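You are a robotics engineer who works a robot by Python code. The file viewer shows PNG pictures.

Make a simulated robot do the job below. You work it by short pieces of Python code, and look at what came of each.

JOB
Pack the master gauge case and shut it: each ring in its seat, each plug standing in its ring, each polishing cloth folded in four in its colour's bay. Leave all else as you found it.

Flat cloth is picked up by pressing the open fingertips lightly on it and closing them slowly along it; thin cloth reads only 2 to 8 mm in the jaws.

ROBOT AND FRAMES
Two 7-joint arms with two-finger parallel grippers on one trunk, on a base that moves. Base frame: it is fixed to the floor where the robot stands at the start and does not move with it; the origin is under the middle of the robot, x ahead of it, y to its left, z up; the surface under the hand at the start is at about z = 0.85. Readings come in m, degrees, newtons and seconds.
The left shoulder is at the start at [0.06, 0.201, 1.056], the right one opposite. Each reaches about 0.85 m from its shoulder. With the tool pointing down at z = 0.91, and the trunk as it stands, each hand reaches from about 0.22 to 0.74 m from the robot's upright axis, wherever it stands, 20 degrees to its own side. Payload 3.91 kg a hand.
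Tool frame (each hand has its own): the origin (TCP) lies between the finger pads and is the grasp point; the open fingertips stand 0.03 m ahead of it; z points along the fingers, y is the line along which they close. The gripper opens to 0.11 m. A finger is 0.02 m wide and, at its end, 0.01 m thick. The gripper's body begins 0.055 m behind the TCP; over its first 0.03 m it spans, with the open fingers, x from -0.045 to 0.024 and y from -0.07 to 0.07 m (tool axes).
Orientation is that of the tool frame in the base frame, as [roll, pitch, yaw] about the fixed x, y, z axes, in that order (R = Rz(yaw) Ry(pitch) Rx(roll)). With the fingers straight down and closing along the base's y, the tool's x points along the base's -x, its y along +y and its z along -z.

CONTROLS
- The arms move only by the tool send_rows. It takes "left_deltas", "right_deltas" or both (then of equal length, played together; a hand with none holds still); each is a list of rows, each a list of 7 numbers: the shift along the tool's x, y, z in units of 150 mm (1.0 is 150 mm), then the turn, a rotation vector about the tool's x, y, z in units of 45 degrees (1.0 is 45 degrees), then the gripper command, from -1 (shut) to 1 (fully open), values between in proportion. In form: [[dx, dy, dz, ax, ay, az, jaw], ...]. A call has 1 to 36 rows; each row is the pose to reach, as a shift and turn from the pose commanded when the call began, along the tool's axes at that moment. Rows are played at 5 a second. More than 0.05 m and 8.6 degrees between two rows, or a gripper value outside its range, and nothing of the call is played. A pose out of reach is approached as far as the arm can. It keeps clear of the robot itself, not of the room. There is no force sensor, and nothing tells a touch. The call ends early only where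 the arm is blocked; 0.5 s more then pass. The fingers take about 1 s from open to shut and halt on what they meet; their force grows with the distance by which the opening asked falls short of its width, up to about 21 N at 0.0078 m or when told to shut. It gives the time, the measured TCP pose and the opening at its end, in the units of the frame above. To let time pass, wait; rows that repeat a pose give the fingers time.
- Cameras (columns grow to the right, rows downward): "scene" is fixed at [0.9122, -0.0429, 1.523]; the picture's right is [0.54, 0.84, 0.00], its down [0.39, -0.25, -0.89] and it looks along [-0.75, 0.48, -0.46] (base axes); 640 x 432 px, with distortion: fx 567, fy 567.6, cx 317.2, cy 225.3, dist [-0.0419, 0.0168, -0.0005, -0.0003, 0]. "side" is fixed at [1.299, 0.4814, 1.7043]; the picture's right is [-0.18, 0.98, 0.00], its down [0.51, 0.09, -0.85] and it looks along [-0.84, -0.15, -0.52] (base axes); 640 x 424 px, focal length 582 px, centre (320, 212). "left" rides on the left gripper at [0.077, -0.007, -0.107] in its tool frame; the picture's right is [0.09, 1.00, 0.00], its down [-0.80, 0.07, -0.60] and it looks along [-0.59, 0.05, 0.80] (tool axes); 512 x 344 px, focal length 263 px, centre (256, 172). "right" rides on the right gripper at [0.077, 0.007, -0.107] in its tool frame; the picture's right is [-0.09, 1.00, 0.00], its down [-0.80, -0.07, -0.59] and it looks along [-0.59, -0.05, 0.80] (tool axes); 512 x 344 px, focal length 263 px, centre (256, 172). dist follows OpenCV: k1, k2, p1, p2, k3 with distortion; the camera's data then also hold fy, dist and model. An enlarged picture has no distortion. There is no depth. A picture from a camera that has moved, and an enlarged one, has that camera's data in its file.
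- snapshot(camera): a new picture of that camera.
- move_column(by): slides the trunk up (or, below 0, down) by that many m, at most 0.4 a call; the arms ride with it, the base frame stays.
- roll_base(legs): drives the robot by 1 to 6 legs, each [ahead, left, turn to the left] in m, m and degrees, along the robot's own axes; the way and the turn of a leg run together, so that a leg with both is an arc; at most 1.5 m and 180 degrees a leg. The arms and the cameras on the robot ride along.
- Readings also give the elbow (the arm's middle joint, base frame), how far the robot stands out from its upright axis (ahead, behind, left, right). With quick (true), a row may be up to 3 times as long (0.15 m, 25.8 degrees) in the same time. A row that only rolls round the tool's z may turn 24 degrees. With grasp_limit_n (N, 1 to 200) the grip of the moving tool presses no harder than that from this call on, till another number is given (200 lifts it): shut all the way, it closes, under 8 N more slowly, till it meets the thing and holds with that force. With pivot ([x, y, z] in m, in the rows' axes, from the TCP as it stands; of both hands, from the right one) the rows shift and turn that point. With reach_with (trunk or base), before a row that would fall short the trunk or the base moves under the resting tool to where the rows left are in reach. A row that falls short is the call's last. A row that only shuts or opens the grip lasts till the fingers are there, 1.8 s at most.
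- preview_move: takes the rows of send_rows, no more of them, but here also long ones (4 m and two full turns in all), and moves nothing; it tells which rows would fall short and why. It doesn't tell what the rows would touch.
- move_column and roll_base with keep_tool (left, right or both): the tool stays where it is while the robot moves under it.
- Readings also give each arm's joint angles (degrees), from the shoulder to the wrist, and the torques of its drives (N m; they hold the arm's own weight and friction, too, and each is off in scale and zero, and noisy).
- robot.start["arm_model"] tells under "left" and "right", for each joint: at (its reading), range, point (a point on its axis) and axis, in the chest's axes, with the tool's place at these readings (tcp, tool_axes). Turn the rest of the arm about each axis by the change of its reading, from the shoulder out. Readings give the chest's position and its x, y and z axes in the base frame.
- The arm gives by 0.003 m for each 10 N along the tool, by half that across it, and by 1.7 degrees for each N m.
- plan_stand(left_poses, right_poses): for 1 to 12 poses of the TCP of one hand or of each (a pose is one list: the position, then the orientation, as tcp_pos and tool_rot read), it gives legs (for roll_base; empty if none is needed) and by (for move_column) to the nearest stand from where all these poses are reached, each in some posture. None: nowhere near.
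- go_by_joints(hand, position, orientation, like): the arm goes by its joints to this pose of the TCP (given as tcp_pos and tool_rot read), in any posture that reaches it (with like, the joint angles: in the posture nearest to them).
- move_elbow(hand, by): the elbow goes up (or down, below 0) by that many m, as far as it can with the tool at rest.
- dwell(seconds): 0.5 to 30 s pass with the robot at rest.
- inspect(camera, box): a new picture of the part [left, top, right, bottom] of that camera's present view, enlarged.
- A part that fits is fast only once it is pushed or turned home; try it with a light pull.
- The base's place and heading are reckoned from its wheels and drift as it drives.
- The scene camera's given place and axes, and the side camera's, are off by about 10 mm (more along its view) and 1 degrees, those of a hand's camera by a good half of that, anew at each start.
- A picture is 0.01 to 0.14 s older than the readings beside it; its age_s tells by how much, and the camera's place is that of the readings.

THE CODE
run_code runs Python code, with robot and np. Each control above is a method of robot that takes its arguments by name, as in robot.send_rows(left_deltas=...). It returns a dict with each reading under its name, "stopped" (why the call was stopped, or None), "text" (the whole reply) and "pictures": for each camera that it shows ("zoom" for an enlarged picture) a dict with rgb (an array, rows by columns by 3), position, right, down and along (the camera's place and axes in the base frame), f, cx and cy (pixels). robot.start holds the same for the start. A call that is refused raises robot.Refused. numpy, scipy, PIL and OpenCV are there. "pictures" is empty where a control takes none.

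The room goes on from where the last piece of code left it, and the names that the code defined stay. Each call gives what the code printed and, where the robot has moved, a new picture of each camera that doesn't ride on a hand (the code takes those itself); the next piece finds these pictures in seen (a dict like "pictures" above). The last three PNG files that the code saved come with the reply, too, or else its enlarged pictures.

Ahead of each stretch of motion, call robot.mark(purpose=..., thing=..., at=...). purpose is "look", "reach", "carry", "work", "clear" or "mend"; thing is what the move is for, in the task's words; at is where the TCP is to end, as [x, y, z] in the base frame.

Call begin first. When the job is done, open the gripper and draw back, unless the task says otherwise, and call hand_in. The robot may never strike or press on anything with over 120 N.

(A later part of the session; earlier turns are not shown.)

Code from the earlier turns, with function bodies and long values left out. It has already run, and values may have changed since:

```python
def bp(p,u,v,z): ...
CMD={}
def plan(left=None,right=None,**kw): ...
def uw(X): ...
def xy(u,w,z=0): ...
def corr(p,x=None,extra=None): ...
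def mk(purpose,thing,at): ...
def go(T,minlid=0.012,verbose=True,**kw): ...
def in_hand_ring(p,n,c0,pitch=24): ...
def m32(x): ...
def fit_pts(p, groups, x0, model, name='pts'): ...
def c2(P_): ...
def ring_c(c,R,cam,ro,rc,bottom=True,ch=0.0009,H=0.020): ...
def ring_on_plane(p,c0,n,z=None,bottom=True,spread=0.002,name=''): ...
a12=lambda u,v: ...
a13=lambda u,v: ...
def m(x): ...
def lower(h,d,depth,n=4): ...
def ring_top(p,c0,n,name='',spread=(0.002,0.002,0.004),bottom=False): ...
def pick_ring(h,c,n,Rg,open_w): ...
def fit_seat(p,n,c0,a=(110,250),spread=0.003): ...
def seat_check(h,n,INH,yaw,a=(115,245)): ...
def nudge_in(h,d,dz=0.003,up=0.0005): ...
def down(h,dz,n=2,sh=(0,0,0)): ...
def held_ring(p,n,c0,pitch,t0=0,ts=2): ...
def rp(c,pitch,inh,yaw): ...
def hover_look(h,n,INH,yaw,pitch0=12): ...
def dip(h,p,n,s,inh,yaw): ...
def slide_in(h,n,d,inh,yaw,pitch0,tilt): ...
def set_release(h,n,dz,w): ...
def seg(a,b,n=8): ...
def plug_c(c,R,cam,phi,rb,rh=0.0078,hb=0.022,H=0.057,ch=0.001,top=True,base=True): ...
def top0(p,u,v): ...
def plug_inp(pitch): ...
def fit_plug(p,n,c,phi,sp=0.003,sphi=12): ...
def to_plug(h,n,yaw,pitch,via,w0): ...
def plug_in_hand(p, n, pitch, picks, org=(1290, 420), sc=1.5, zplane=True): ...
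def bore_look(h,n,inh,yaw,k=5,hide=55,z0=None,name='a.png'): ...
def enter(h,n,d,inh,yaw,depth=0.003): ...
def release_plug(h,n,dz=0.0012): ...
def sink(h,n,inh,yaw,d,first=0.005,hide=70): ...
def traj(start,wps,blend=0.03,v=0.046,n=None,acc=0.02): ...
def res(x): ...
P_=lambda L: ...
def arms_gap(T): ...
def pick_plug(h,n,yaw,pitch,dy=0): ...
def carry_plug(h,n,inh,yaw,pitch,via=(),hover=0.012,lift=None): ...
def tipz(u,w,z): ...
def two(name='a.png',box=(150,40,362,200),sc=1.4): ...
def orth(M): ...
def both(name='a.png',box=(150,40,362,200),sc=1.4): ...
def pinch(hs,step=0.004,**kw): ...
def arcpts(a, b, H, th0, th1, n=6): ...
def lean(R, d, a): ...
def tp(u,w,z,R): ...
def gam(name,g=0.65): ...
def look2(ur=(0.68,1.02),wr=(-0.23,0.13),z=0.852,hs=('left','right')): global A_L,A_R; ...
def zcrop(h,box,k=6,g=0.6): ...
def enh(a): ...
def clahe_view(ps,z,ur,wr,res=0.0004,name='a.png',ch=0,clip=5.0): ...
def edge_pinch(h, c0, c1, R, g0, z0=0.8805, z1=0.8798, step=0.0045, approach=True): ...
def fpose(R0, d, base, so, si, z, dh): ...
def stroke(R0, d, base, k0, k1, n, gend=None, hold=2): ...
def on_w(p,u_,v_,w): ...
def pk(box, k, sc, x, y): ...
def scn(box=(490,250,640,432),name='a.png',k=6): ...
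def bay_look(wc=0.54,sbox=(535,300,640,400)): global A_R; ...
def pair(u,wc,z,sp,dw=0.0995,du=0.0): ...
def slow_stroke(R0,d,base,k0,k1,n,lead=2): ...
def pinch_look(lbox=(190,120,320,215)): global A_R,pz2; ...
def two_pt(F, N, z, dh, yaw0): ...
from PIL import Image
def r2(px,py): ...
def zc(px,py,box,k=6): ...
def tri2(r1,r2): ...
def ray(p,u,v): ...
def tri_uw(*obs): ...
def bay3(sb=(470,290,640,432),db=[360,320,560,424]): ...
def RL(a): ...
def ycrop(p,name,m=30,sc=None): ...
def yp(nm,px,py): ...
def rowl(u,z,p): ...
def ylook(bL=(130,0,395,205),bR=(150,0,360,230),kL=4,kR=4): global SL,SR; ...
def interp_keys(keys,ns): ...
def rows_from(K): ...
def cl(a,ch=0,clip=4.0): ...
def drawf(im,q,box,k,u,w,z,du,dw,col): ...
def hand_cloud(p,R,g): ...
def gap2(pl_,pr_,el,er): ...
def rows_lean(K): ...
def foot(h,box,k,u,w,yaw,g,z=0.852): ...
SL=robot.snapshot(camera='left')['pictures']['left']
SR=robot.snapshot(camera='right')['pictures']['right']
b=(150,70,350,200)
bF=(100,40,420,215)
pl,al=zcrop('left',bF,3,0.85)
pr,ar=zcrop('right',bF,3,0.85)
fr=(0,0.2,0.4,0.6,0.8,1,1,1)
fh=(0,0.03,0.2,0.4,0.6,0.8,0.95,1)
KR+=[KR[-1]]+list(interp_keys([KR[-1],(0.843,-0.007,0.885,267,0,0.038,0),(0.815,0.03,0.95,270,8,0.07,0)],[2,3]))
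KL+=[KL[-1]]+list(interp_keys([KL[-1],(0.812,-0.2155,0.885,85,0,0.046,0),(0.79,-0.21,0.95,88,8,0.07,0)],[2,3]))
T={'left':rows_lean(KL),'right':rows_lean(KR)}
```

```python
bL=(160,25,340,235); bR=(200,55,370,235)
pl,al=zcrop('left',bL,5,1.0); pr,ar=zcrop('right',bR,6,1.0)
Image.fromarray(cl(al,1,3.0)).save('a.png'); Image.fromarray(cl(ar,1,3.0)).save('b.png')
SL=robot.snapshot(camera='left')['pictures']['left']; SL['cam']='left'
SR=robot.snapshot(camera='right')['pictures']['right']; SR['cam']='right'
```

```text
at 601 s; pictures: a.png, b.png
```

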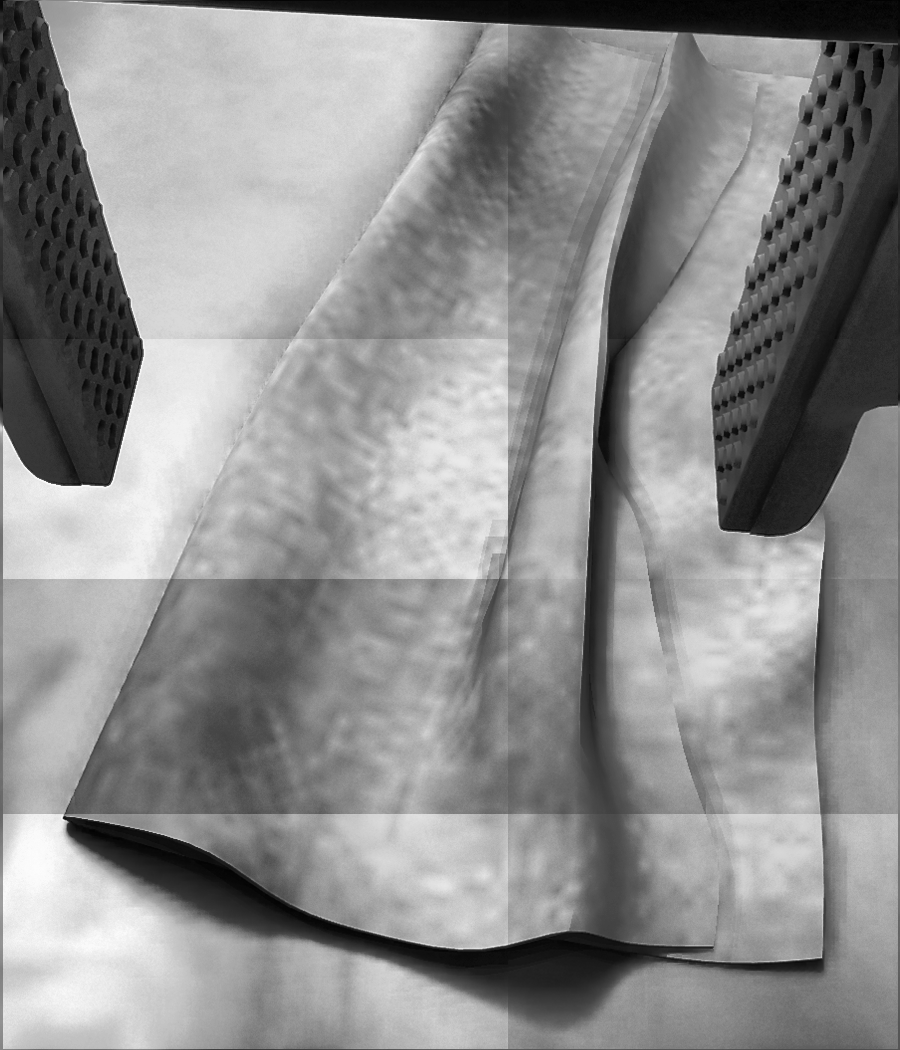

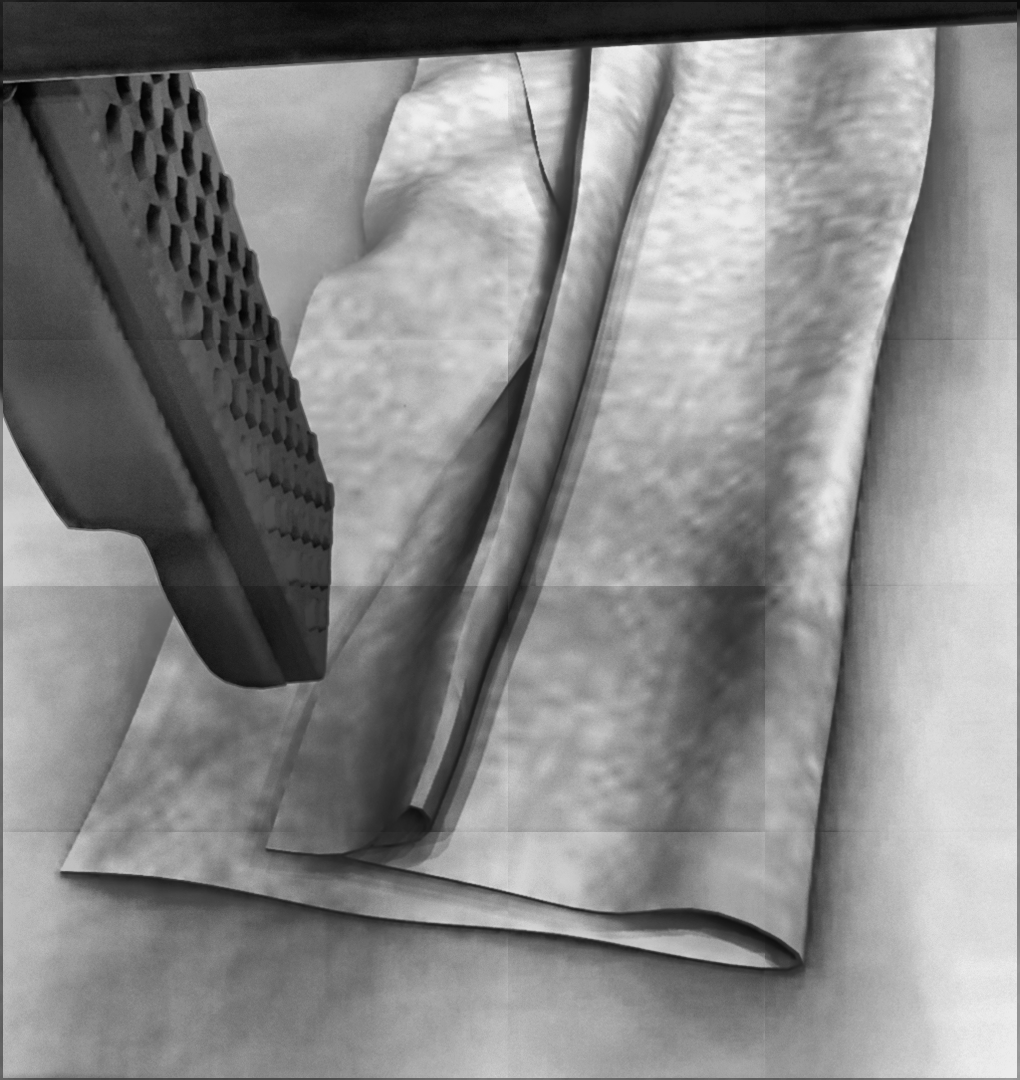

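```python
KR=interp_keys([(0.815,0.03,0.95,270,8,0.07,0),(0.8545,-0.012,0.885,257,0,0.023,0)],[7])
KL=interp_keys([(0.79,-0.21,0.95,88,8,0.07,0),(0.814,-0.168,0.885,82,0,0.024,0)],[7])
KR[:,5]=[0.05,0.035,0.023,0.023,0.023,0.023,0.023]; KL[:,5]=[0.05,0.035,0.024,0.024,0.024,0.024,0.024]
T={'left':rows_lean(KL),'right':rows_lean(KR)}
mk('mend','yellow polishing cloth',xy(0.8545,-0.012,0.88))
print(arms_gap(T)); go(T,verbose=False)
bF=(190,70,330,190)
SL,al=foot('left',bF,6,0.814,-0.168,82,0.024,0.853); SR,ar=foot('right',bF,6,0.8545,-0.012,257,0.023,0.853)
Image.fromarray(al).save('a.png'); Image.fromarray(ar).save('b.png')
```

```text
0.05116358144989538
t=602.6 stopped=None
 left pos [0.8194, 0.1494, 0.9143] rot [180.0, 0.1, -75.9] gap 0.0236 err_mm [ 1.7  0.2 -0.7] 0.1deg q [11.8, 38.1, 33.6, 108.5, -48.9, 56.8, -45.2]
 right pos [0.7979, 0.3079, 0.9145] rot [179.9, -0.1, 99.2] gap 0.0233 err_mm [ 1.1 -1.1 -0.5] 0.2deg q [-47.4, 41.3, -23.6, 108.4, -3.5, 42.5, -47.8]
at 603 s; pictures: scene, side, a.png, b.png
```

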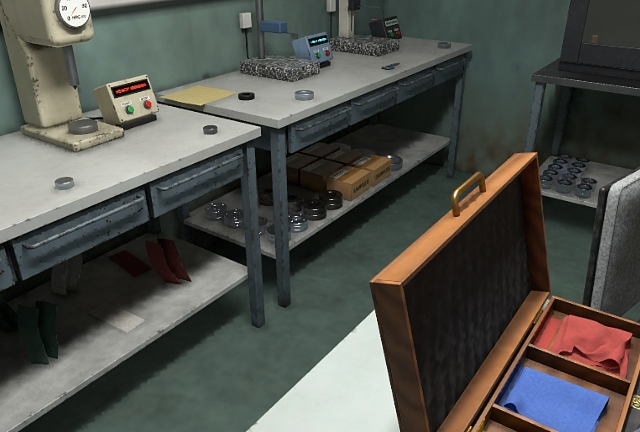

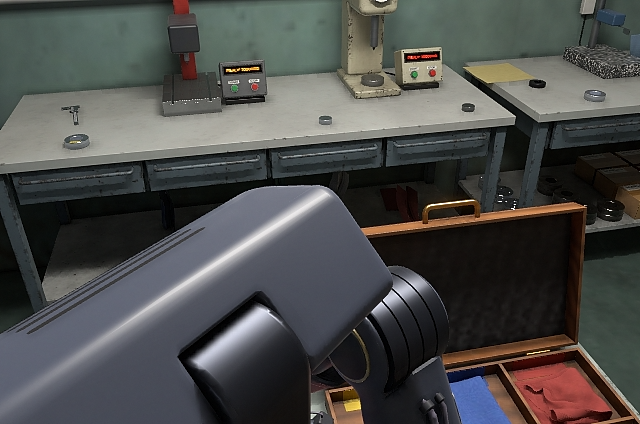

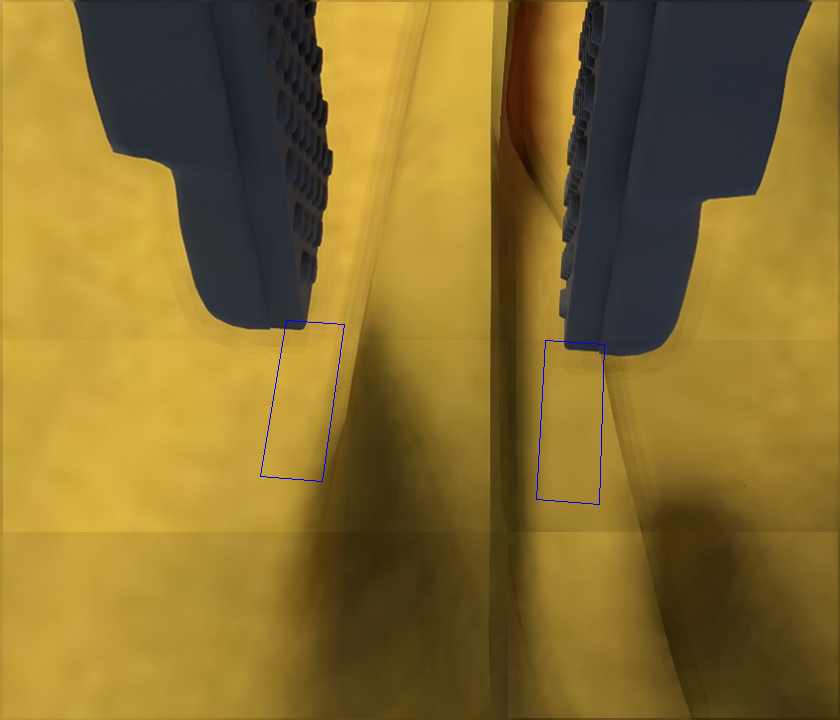

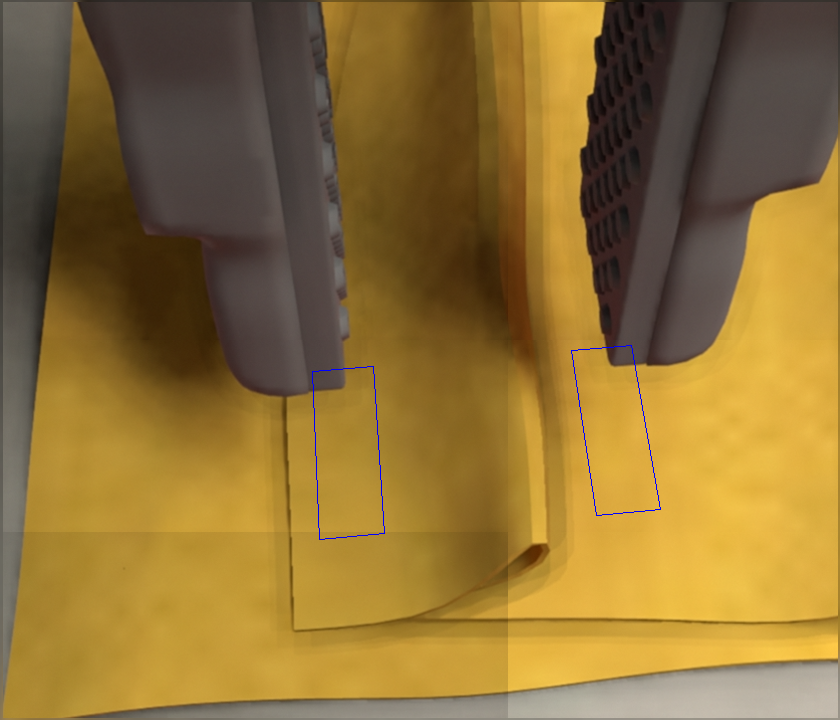

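```python
for h in ('left','right'):
    print(h, uw(CMD[h][0]) if True else None, CMD[h][2])
look2(0,0) if False else None
sL=robot.snapshot(camera='left'); sR=robot.snapshot(camera='right')
from PIL import Image
a=np.hstack([sL['pictures']['left']['rgb'][::-1,::-1],sR['pictures']['right']['rgb'][::-1,::-1]])
Image.fromarray(a).resize((a.shape[1]*3//2,a.shape[0]*3//2),Image.LANCZOS).save('lr.png')
s=robot.snapshot(camera='scene'); Image.fromarray(s['pictures']['scene']['rgb']).resize((1280,864),Image.LANCZOS).save('sc.png')
s=robot.snapshot(camera='side'); Image.fromarray(s['pictures']['side']['rgb']).resize((1280,848),Image.LANCZOS).save('sd.png')
```

```text
left [ 0.814 -0.168  0.915] 0.024
right [ 0.8545 -0.012   0.915 ] 0.023
at 603 s; pictures: lr.png, sc.png, sd.png
```

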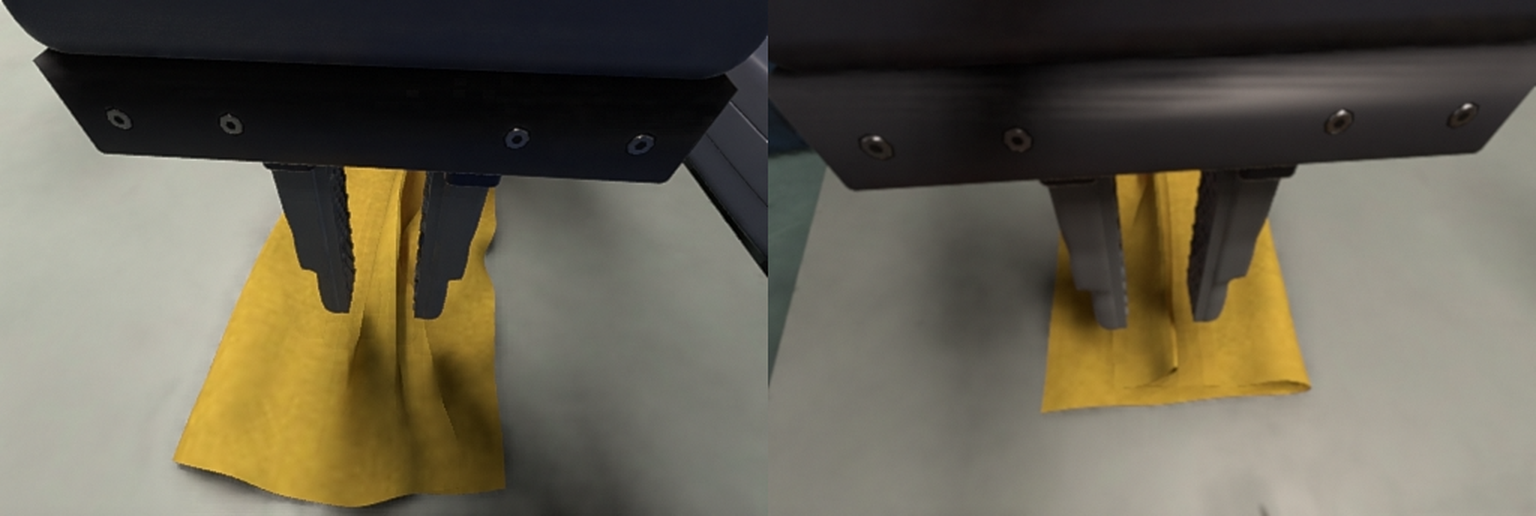

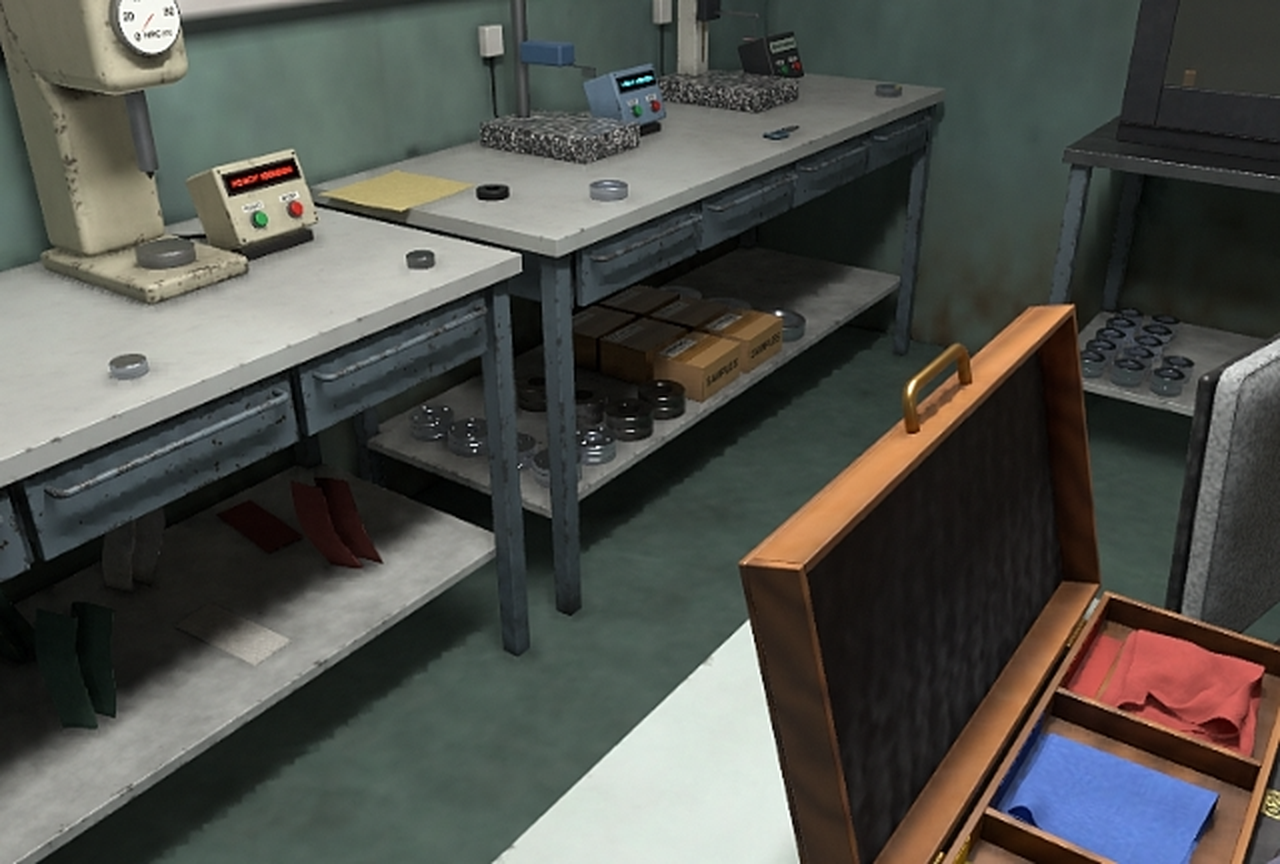

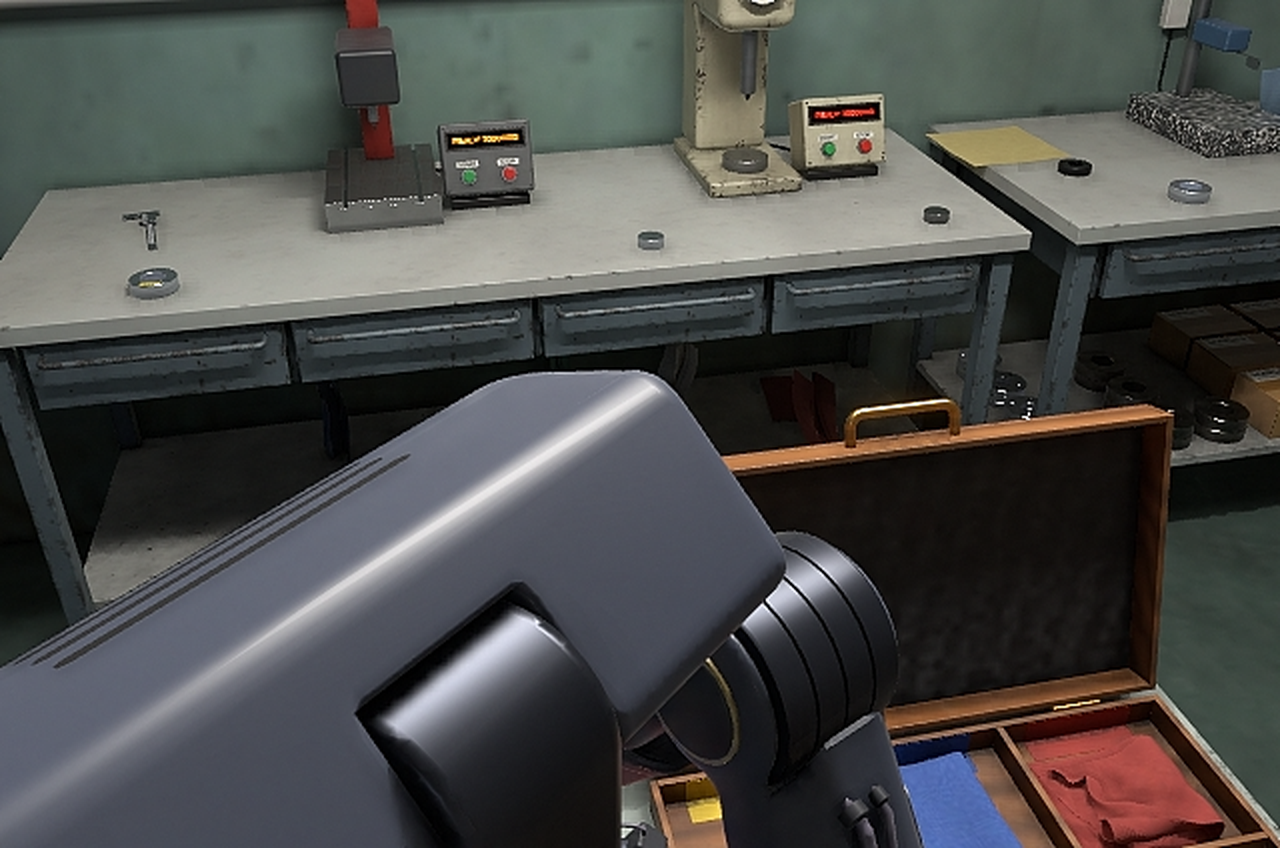

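```python
ylook()
print(plan.__doc__, go.__doc__, rows_from.__doc__)
import dis
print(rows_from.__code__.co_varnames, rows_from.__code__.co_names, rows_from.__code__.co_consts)
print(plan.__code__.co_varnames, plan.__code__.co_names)
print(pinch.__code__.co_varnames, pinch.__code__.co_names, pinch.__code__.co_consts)
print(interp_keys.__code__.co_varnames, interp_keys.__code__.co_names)
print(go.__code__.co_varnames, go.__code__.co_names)
```

```text
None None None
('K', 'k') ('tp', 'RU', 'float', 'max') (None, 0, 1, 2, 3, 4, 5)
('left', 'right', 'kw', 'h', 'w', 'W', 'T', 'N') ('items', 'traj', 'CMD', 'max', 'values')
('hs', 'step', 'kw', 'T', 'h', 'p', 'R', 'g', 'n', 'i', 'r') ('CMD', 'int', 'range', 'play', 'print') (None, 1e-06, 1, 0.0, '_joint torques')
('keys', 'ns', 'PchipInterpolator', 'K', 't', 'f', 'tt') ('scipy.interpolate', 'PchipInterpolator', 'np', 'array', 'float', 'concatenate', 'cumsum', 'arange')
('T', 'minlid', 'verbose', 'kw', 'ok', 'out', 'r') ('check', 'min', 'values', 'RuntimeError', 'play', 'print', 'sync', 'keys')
at 603 s; pictures: a.png, b.png
```

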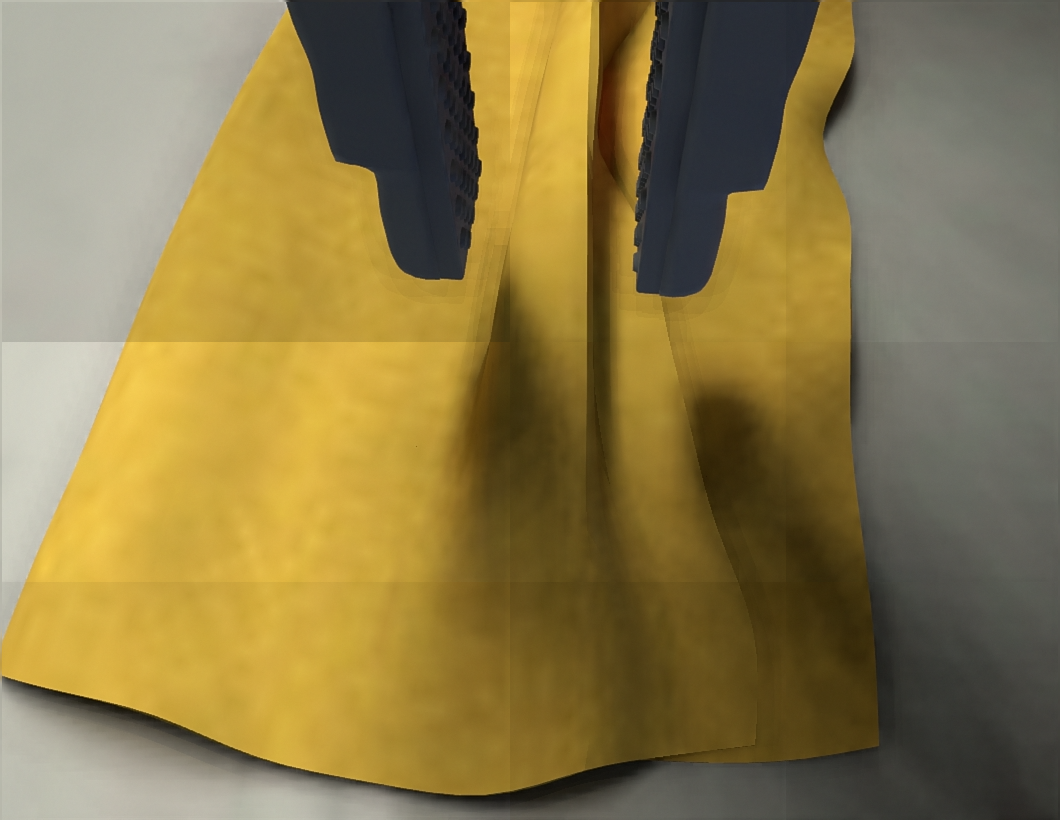

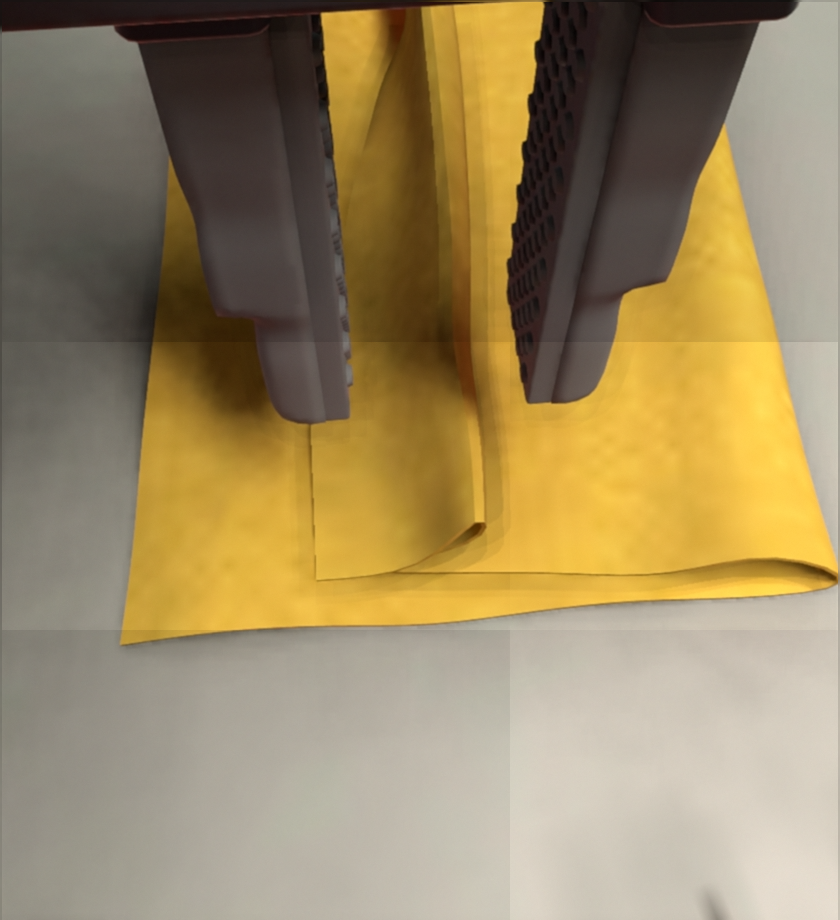

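```python
mk('mend','yellow cloth',xy(0.8545,-0.012,0.8798))
KR=[(0.8545,-0.012,z,257,0,0.023) for z in (0.874,0.862,0.854,0.8505,0.8498,0.8498)]
KL=[(0.814,-0.168,z,82,0,0.024) for z in (0.874,0.862,0.854,0.8505,0.8498,0.8498)]
n=7
for i in range(1,n+1):
    KR.append((0.8545,-0.012,0.8498,257,0,0.023+0.034*i/n))
    KL.append((0.814,-0.168,0.8498,82,0,0.024+0.028*i/n))
T={'left':rows_from(KL),'right':rows_from(KR)}
r=go(T)
ylook()
```

```text
left end q [ 11.  42.  31. 109. -53.  53. -43.] margins [117.  76. 114.  43. 111.  59. 127.] lid 0.247 elbow [ 0.96 -0.37  1.27] maxstep 2
right end q [-45.  46. -23. 109.  -3.  37. -48.] margins [ 82.  72. 124.  43. 161.  74. 124.] lid 0.153 elbow [1.02 0.08 1.33] maxstep 2
13 rows: every row is in reach
t=605.7 stopped=None
 left pos [0.8159, 0.1499, 0.8819] rot [179.9, 0.1, -75.7] gap 0.0518 err_mm [-1.8  0.7  2.1] 0.3deg q [11.1, 42.1, 30.4, 108.9, -52.8, 52.5, -42.7]
 right pos [0.7967, 0.3088, 0.8804] rot [180.0, 0.1, 98.8] gap 0.0561 err_mm [-0.1 -0.2  0.6] 0.2deg q [-45.1, 45.5, -22.5, 109.4, -3.1, 36.8, -48.0]
at 606 s; pictures: scene, side, a.png, b.png
```

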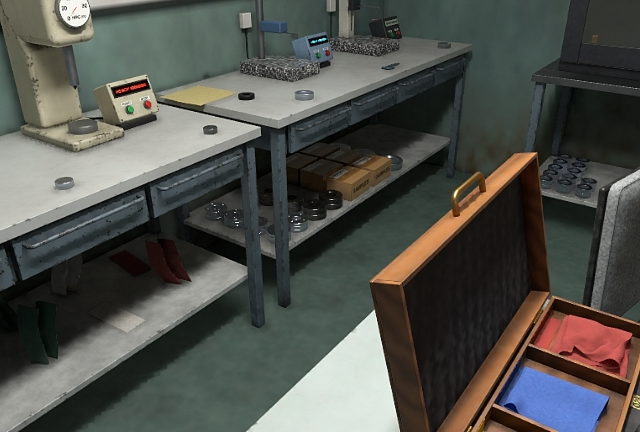

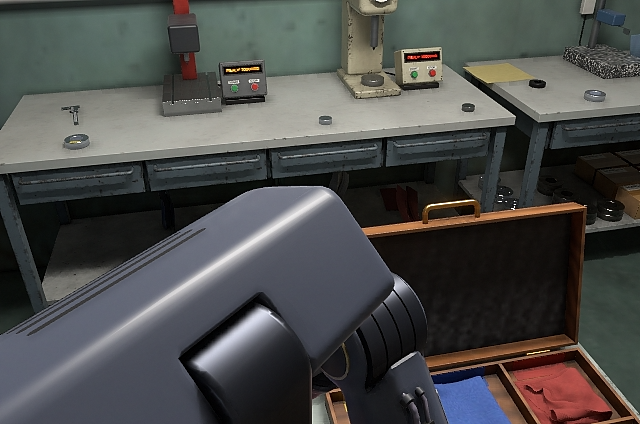

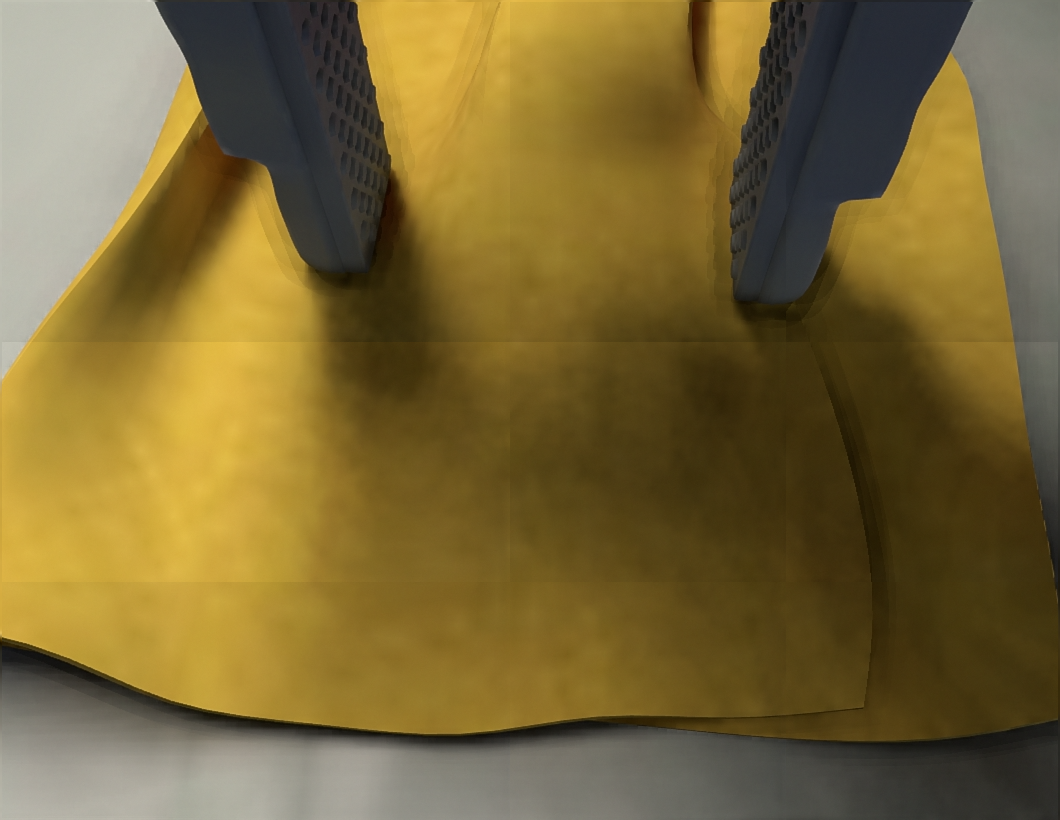

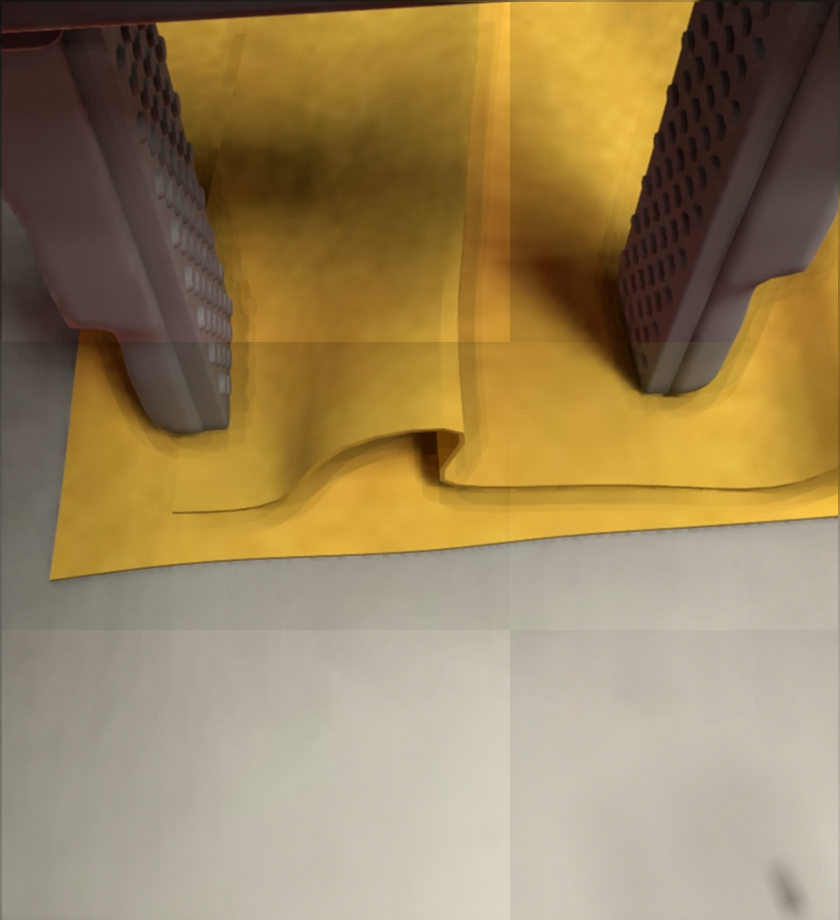

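```python
ylook((40,0,470,230),(60,40,440,230),3,3)
```

```text
at 606 s; pictures: a.png, b.png
```

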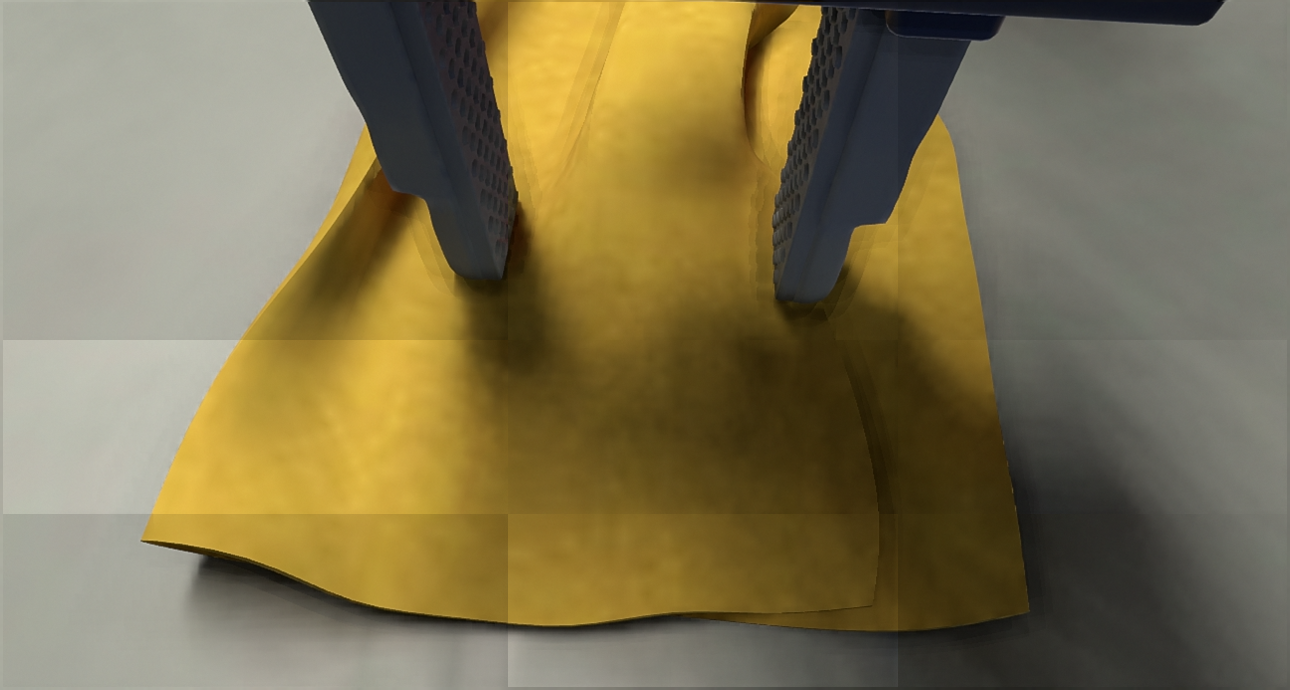

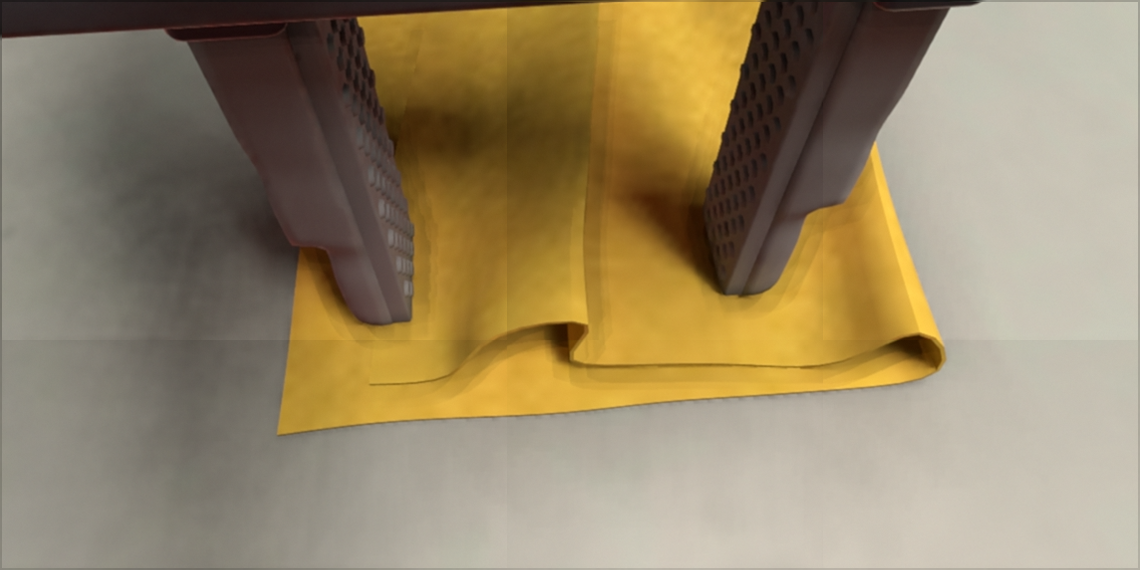

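```python
n=6
KR=[];KL=[]
for i in range(1,n+1):
    s=i/n
    KR.append((0.8545+0.974*0.010*s,-0.012-0.225*0.010*s,0.8498,257,0,0.057+0.014*s))
    KL.append((0.814+0.97*0.018*s,-0.168-0.24*0.018*s,0.8498+0.0008*min(1,2*s),82,0,0.052))
T={'left':rows_from(KL),'right':rows_from(KR)}
r=go(T)
ylook((40,0,470,230),(60,40,440,230),3,3)
```

```text
left end q [ 12.  40.  30. 113. -53.  51. -42.] margins [117.  76. 117.  39. 111.  63. 129.] lid 0.248 elbow [ 0.97 -0.37  1.28] maxstep 1
right end q [-46.  45. -22. 111.  -3.  36. -47.] margins [ 83.  72. 125.  41. 161.  78. 124.] lid 0.154 elbow [1.02 0.08 1.34] maxstep 0
6 rows: every row is in reach
t=607.4 stopped=None
 left pos [0.8341, 0.1517, 0.8809] rot [179.9, 0.1, -75.8] gap 0.0523 err_mm [-1.4  0.   0.3] 0.2deg q [12.5, 40.4, 31.5, 112.9, -54.0, 51.3, -40.6]
 right pos [0.8074, 0.3111, 0.8818] rot [-179.9, 0.2, 98.9] gap 0.0706 err_mm [0.8 0.6 2. ] 0.2deg q [-46.2, 44.9, -22.5, 111.2, -3.1, 35.7, -47.2]
at 607 s; pictures: scene, side, a.png, b.png
```

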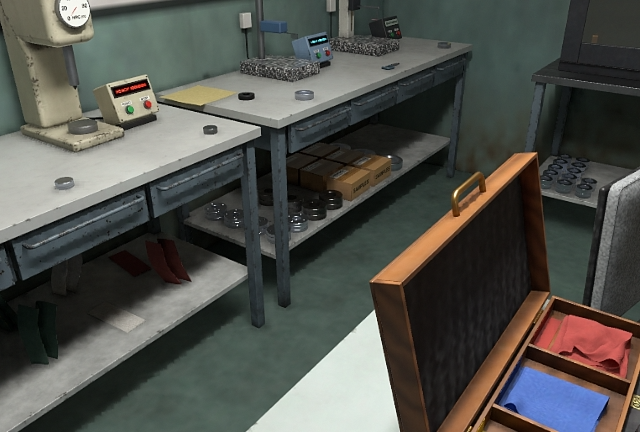

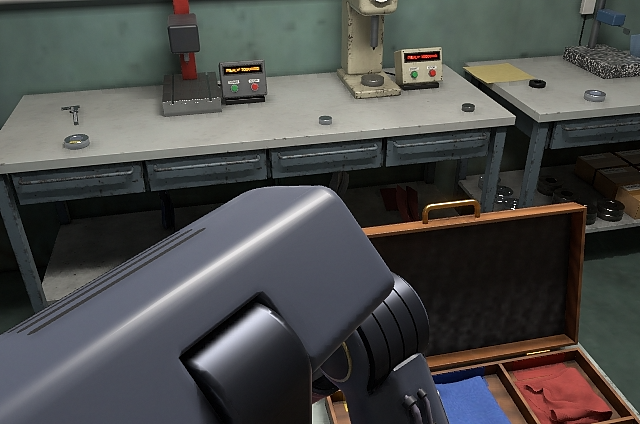

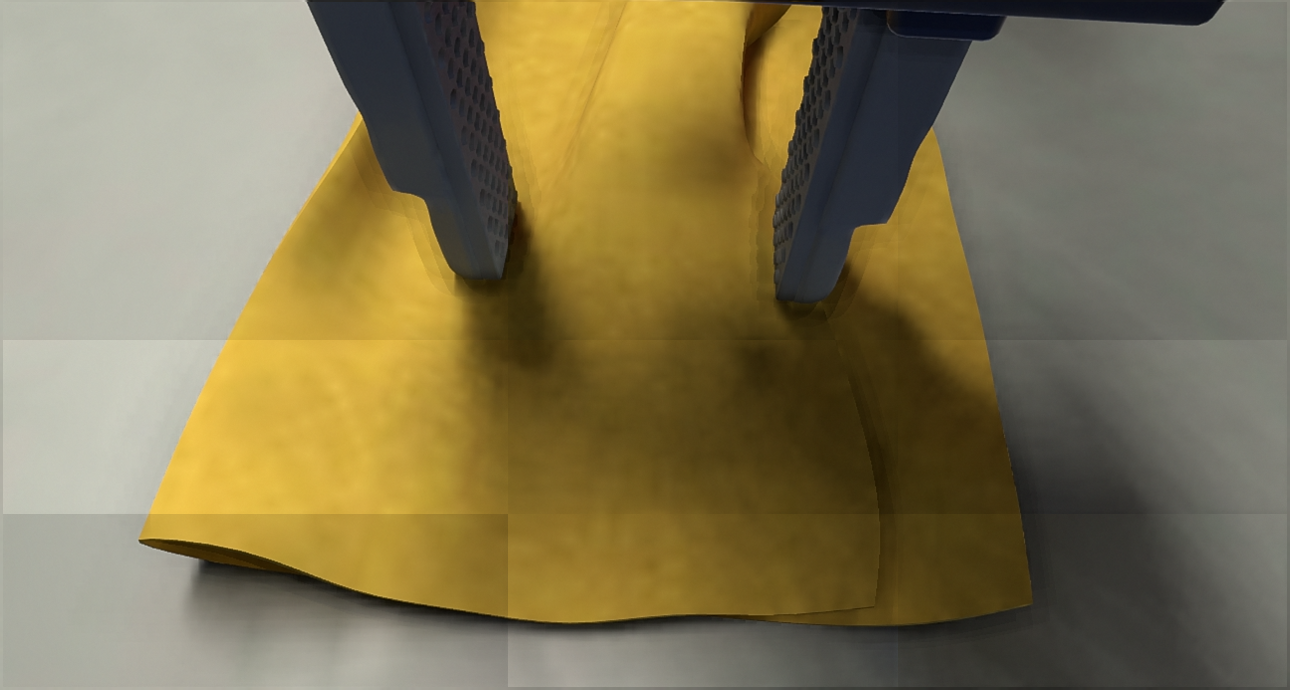

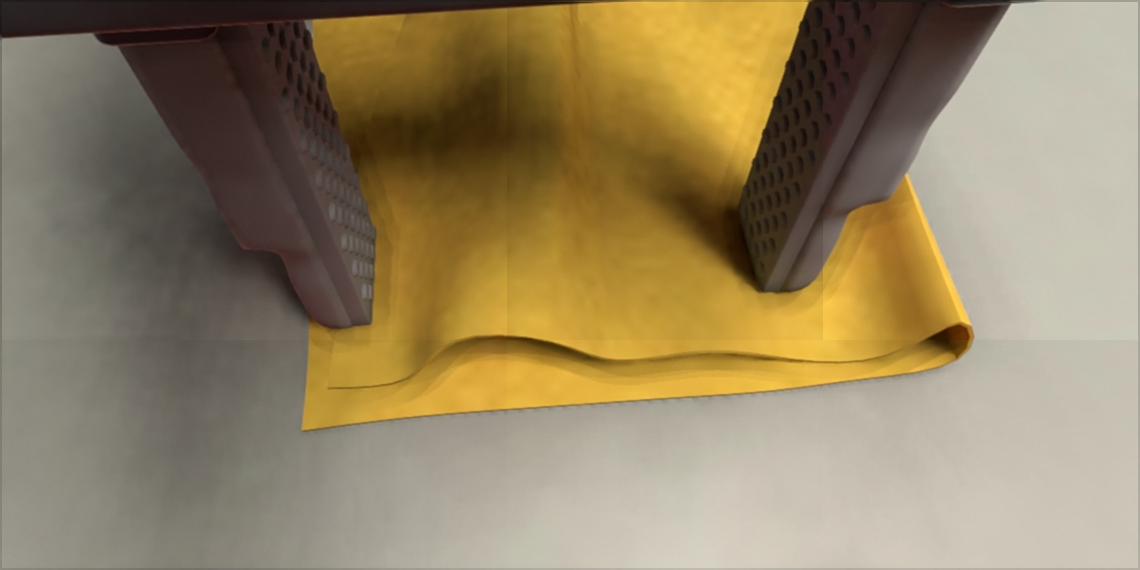

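```python
print({h:(np.round(uw(CMD[h][0]),4),CMD[h][2]) for h in CMD})
mk('clear','yellow cloth',xy(0.8642,0.0,0.99))
KR=[(0.8642,-0.0143,0.853,257,0,0.071),(0.8642,-0.0143,0.865,257,0,0.071),(0.860,-0.005,0.895,258,0,0.071),(0.85,0.02,0.935,261,4,0.071),(0.84,0.04,0.965,264,8,0.071),(0.835,0.05,0.975,265,10,0.071)]
KL=[(0.8315,-0.1723,0.853,82,0,0.052),(0.8315,-0.1723,0.865,82,0,0.052),(0.825,-0.170,0.895,81,0,0.048),(0.81,-0.165,0.925,79,0,0.042),(0.80,-0.16,0.945,77,0,0.036),(0.795,-0.158,0.95,76,0,0.032)]
T={'left':rows_from(KL),'right':rows_from(KR)}
print(arms_gap(T))
r=go(T)
look2((0.68,1.0),(-0.28,0.10))
```

```text
{'left': (array([ 0.8315, -0.1723,  0.8806]), 0.052), 'right': (array([ 0.8642, -0.0143,  0.8798]), 0.07100000000000001)}
0.05133975865823855
left end q [ 11.  36.  39. 100. -44.  68. -56.] margins [116.  78. 108.  39. 110.  47. 116.] lid 0.237 elbow [ 0.99 -0.37  1.3 ] maxstep 5
right end q [-35.  24. -21. 106.  -2.  54. -69.] margins [ 82.  73. 123.  41. 159.  61. 103.] lid 0.137 elbow [1.08 0.19 1.37] maxstep 9
6 rows: every row is in reach
t=609.2 stopped=None
 left pos [0.7975, 0.1508, 0.9782] rot [-179.9, 0.4, -81.8] gap 0.0323 err_mm [ 1.2 -0.5 -1.8] 0.5deg q [11.7, 35.2, 39.3, 100.3, -43.2, 67.8, -55.8]
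 right pos [0.7527, 0.3647, 1.0043] rot [179.9, 9.9, 107.0] gap 0.0710 err_mm [-1.2  0.6 -0.2] 0.1deg q [-36.4, 23.5, -22.2, 106.5, -1.6, 53.6, -69.8]
at 609 s; pictures: scene, side, b.png, c.png, a.png
```

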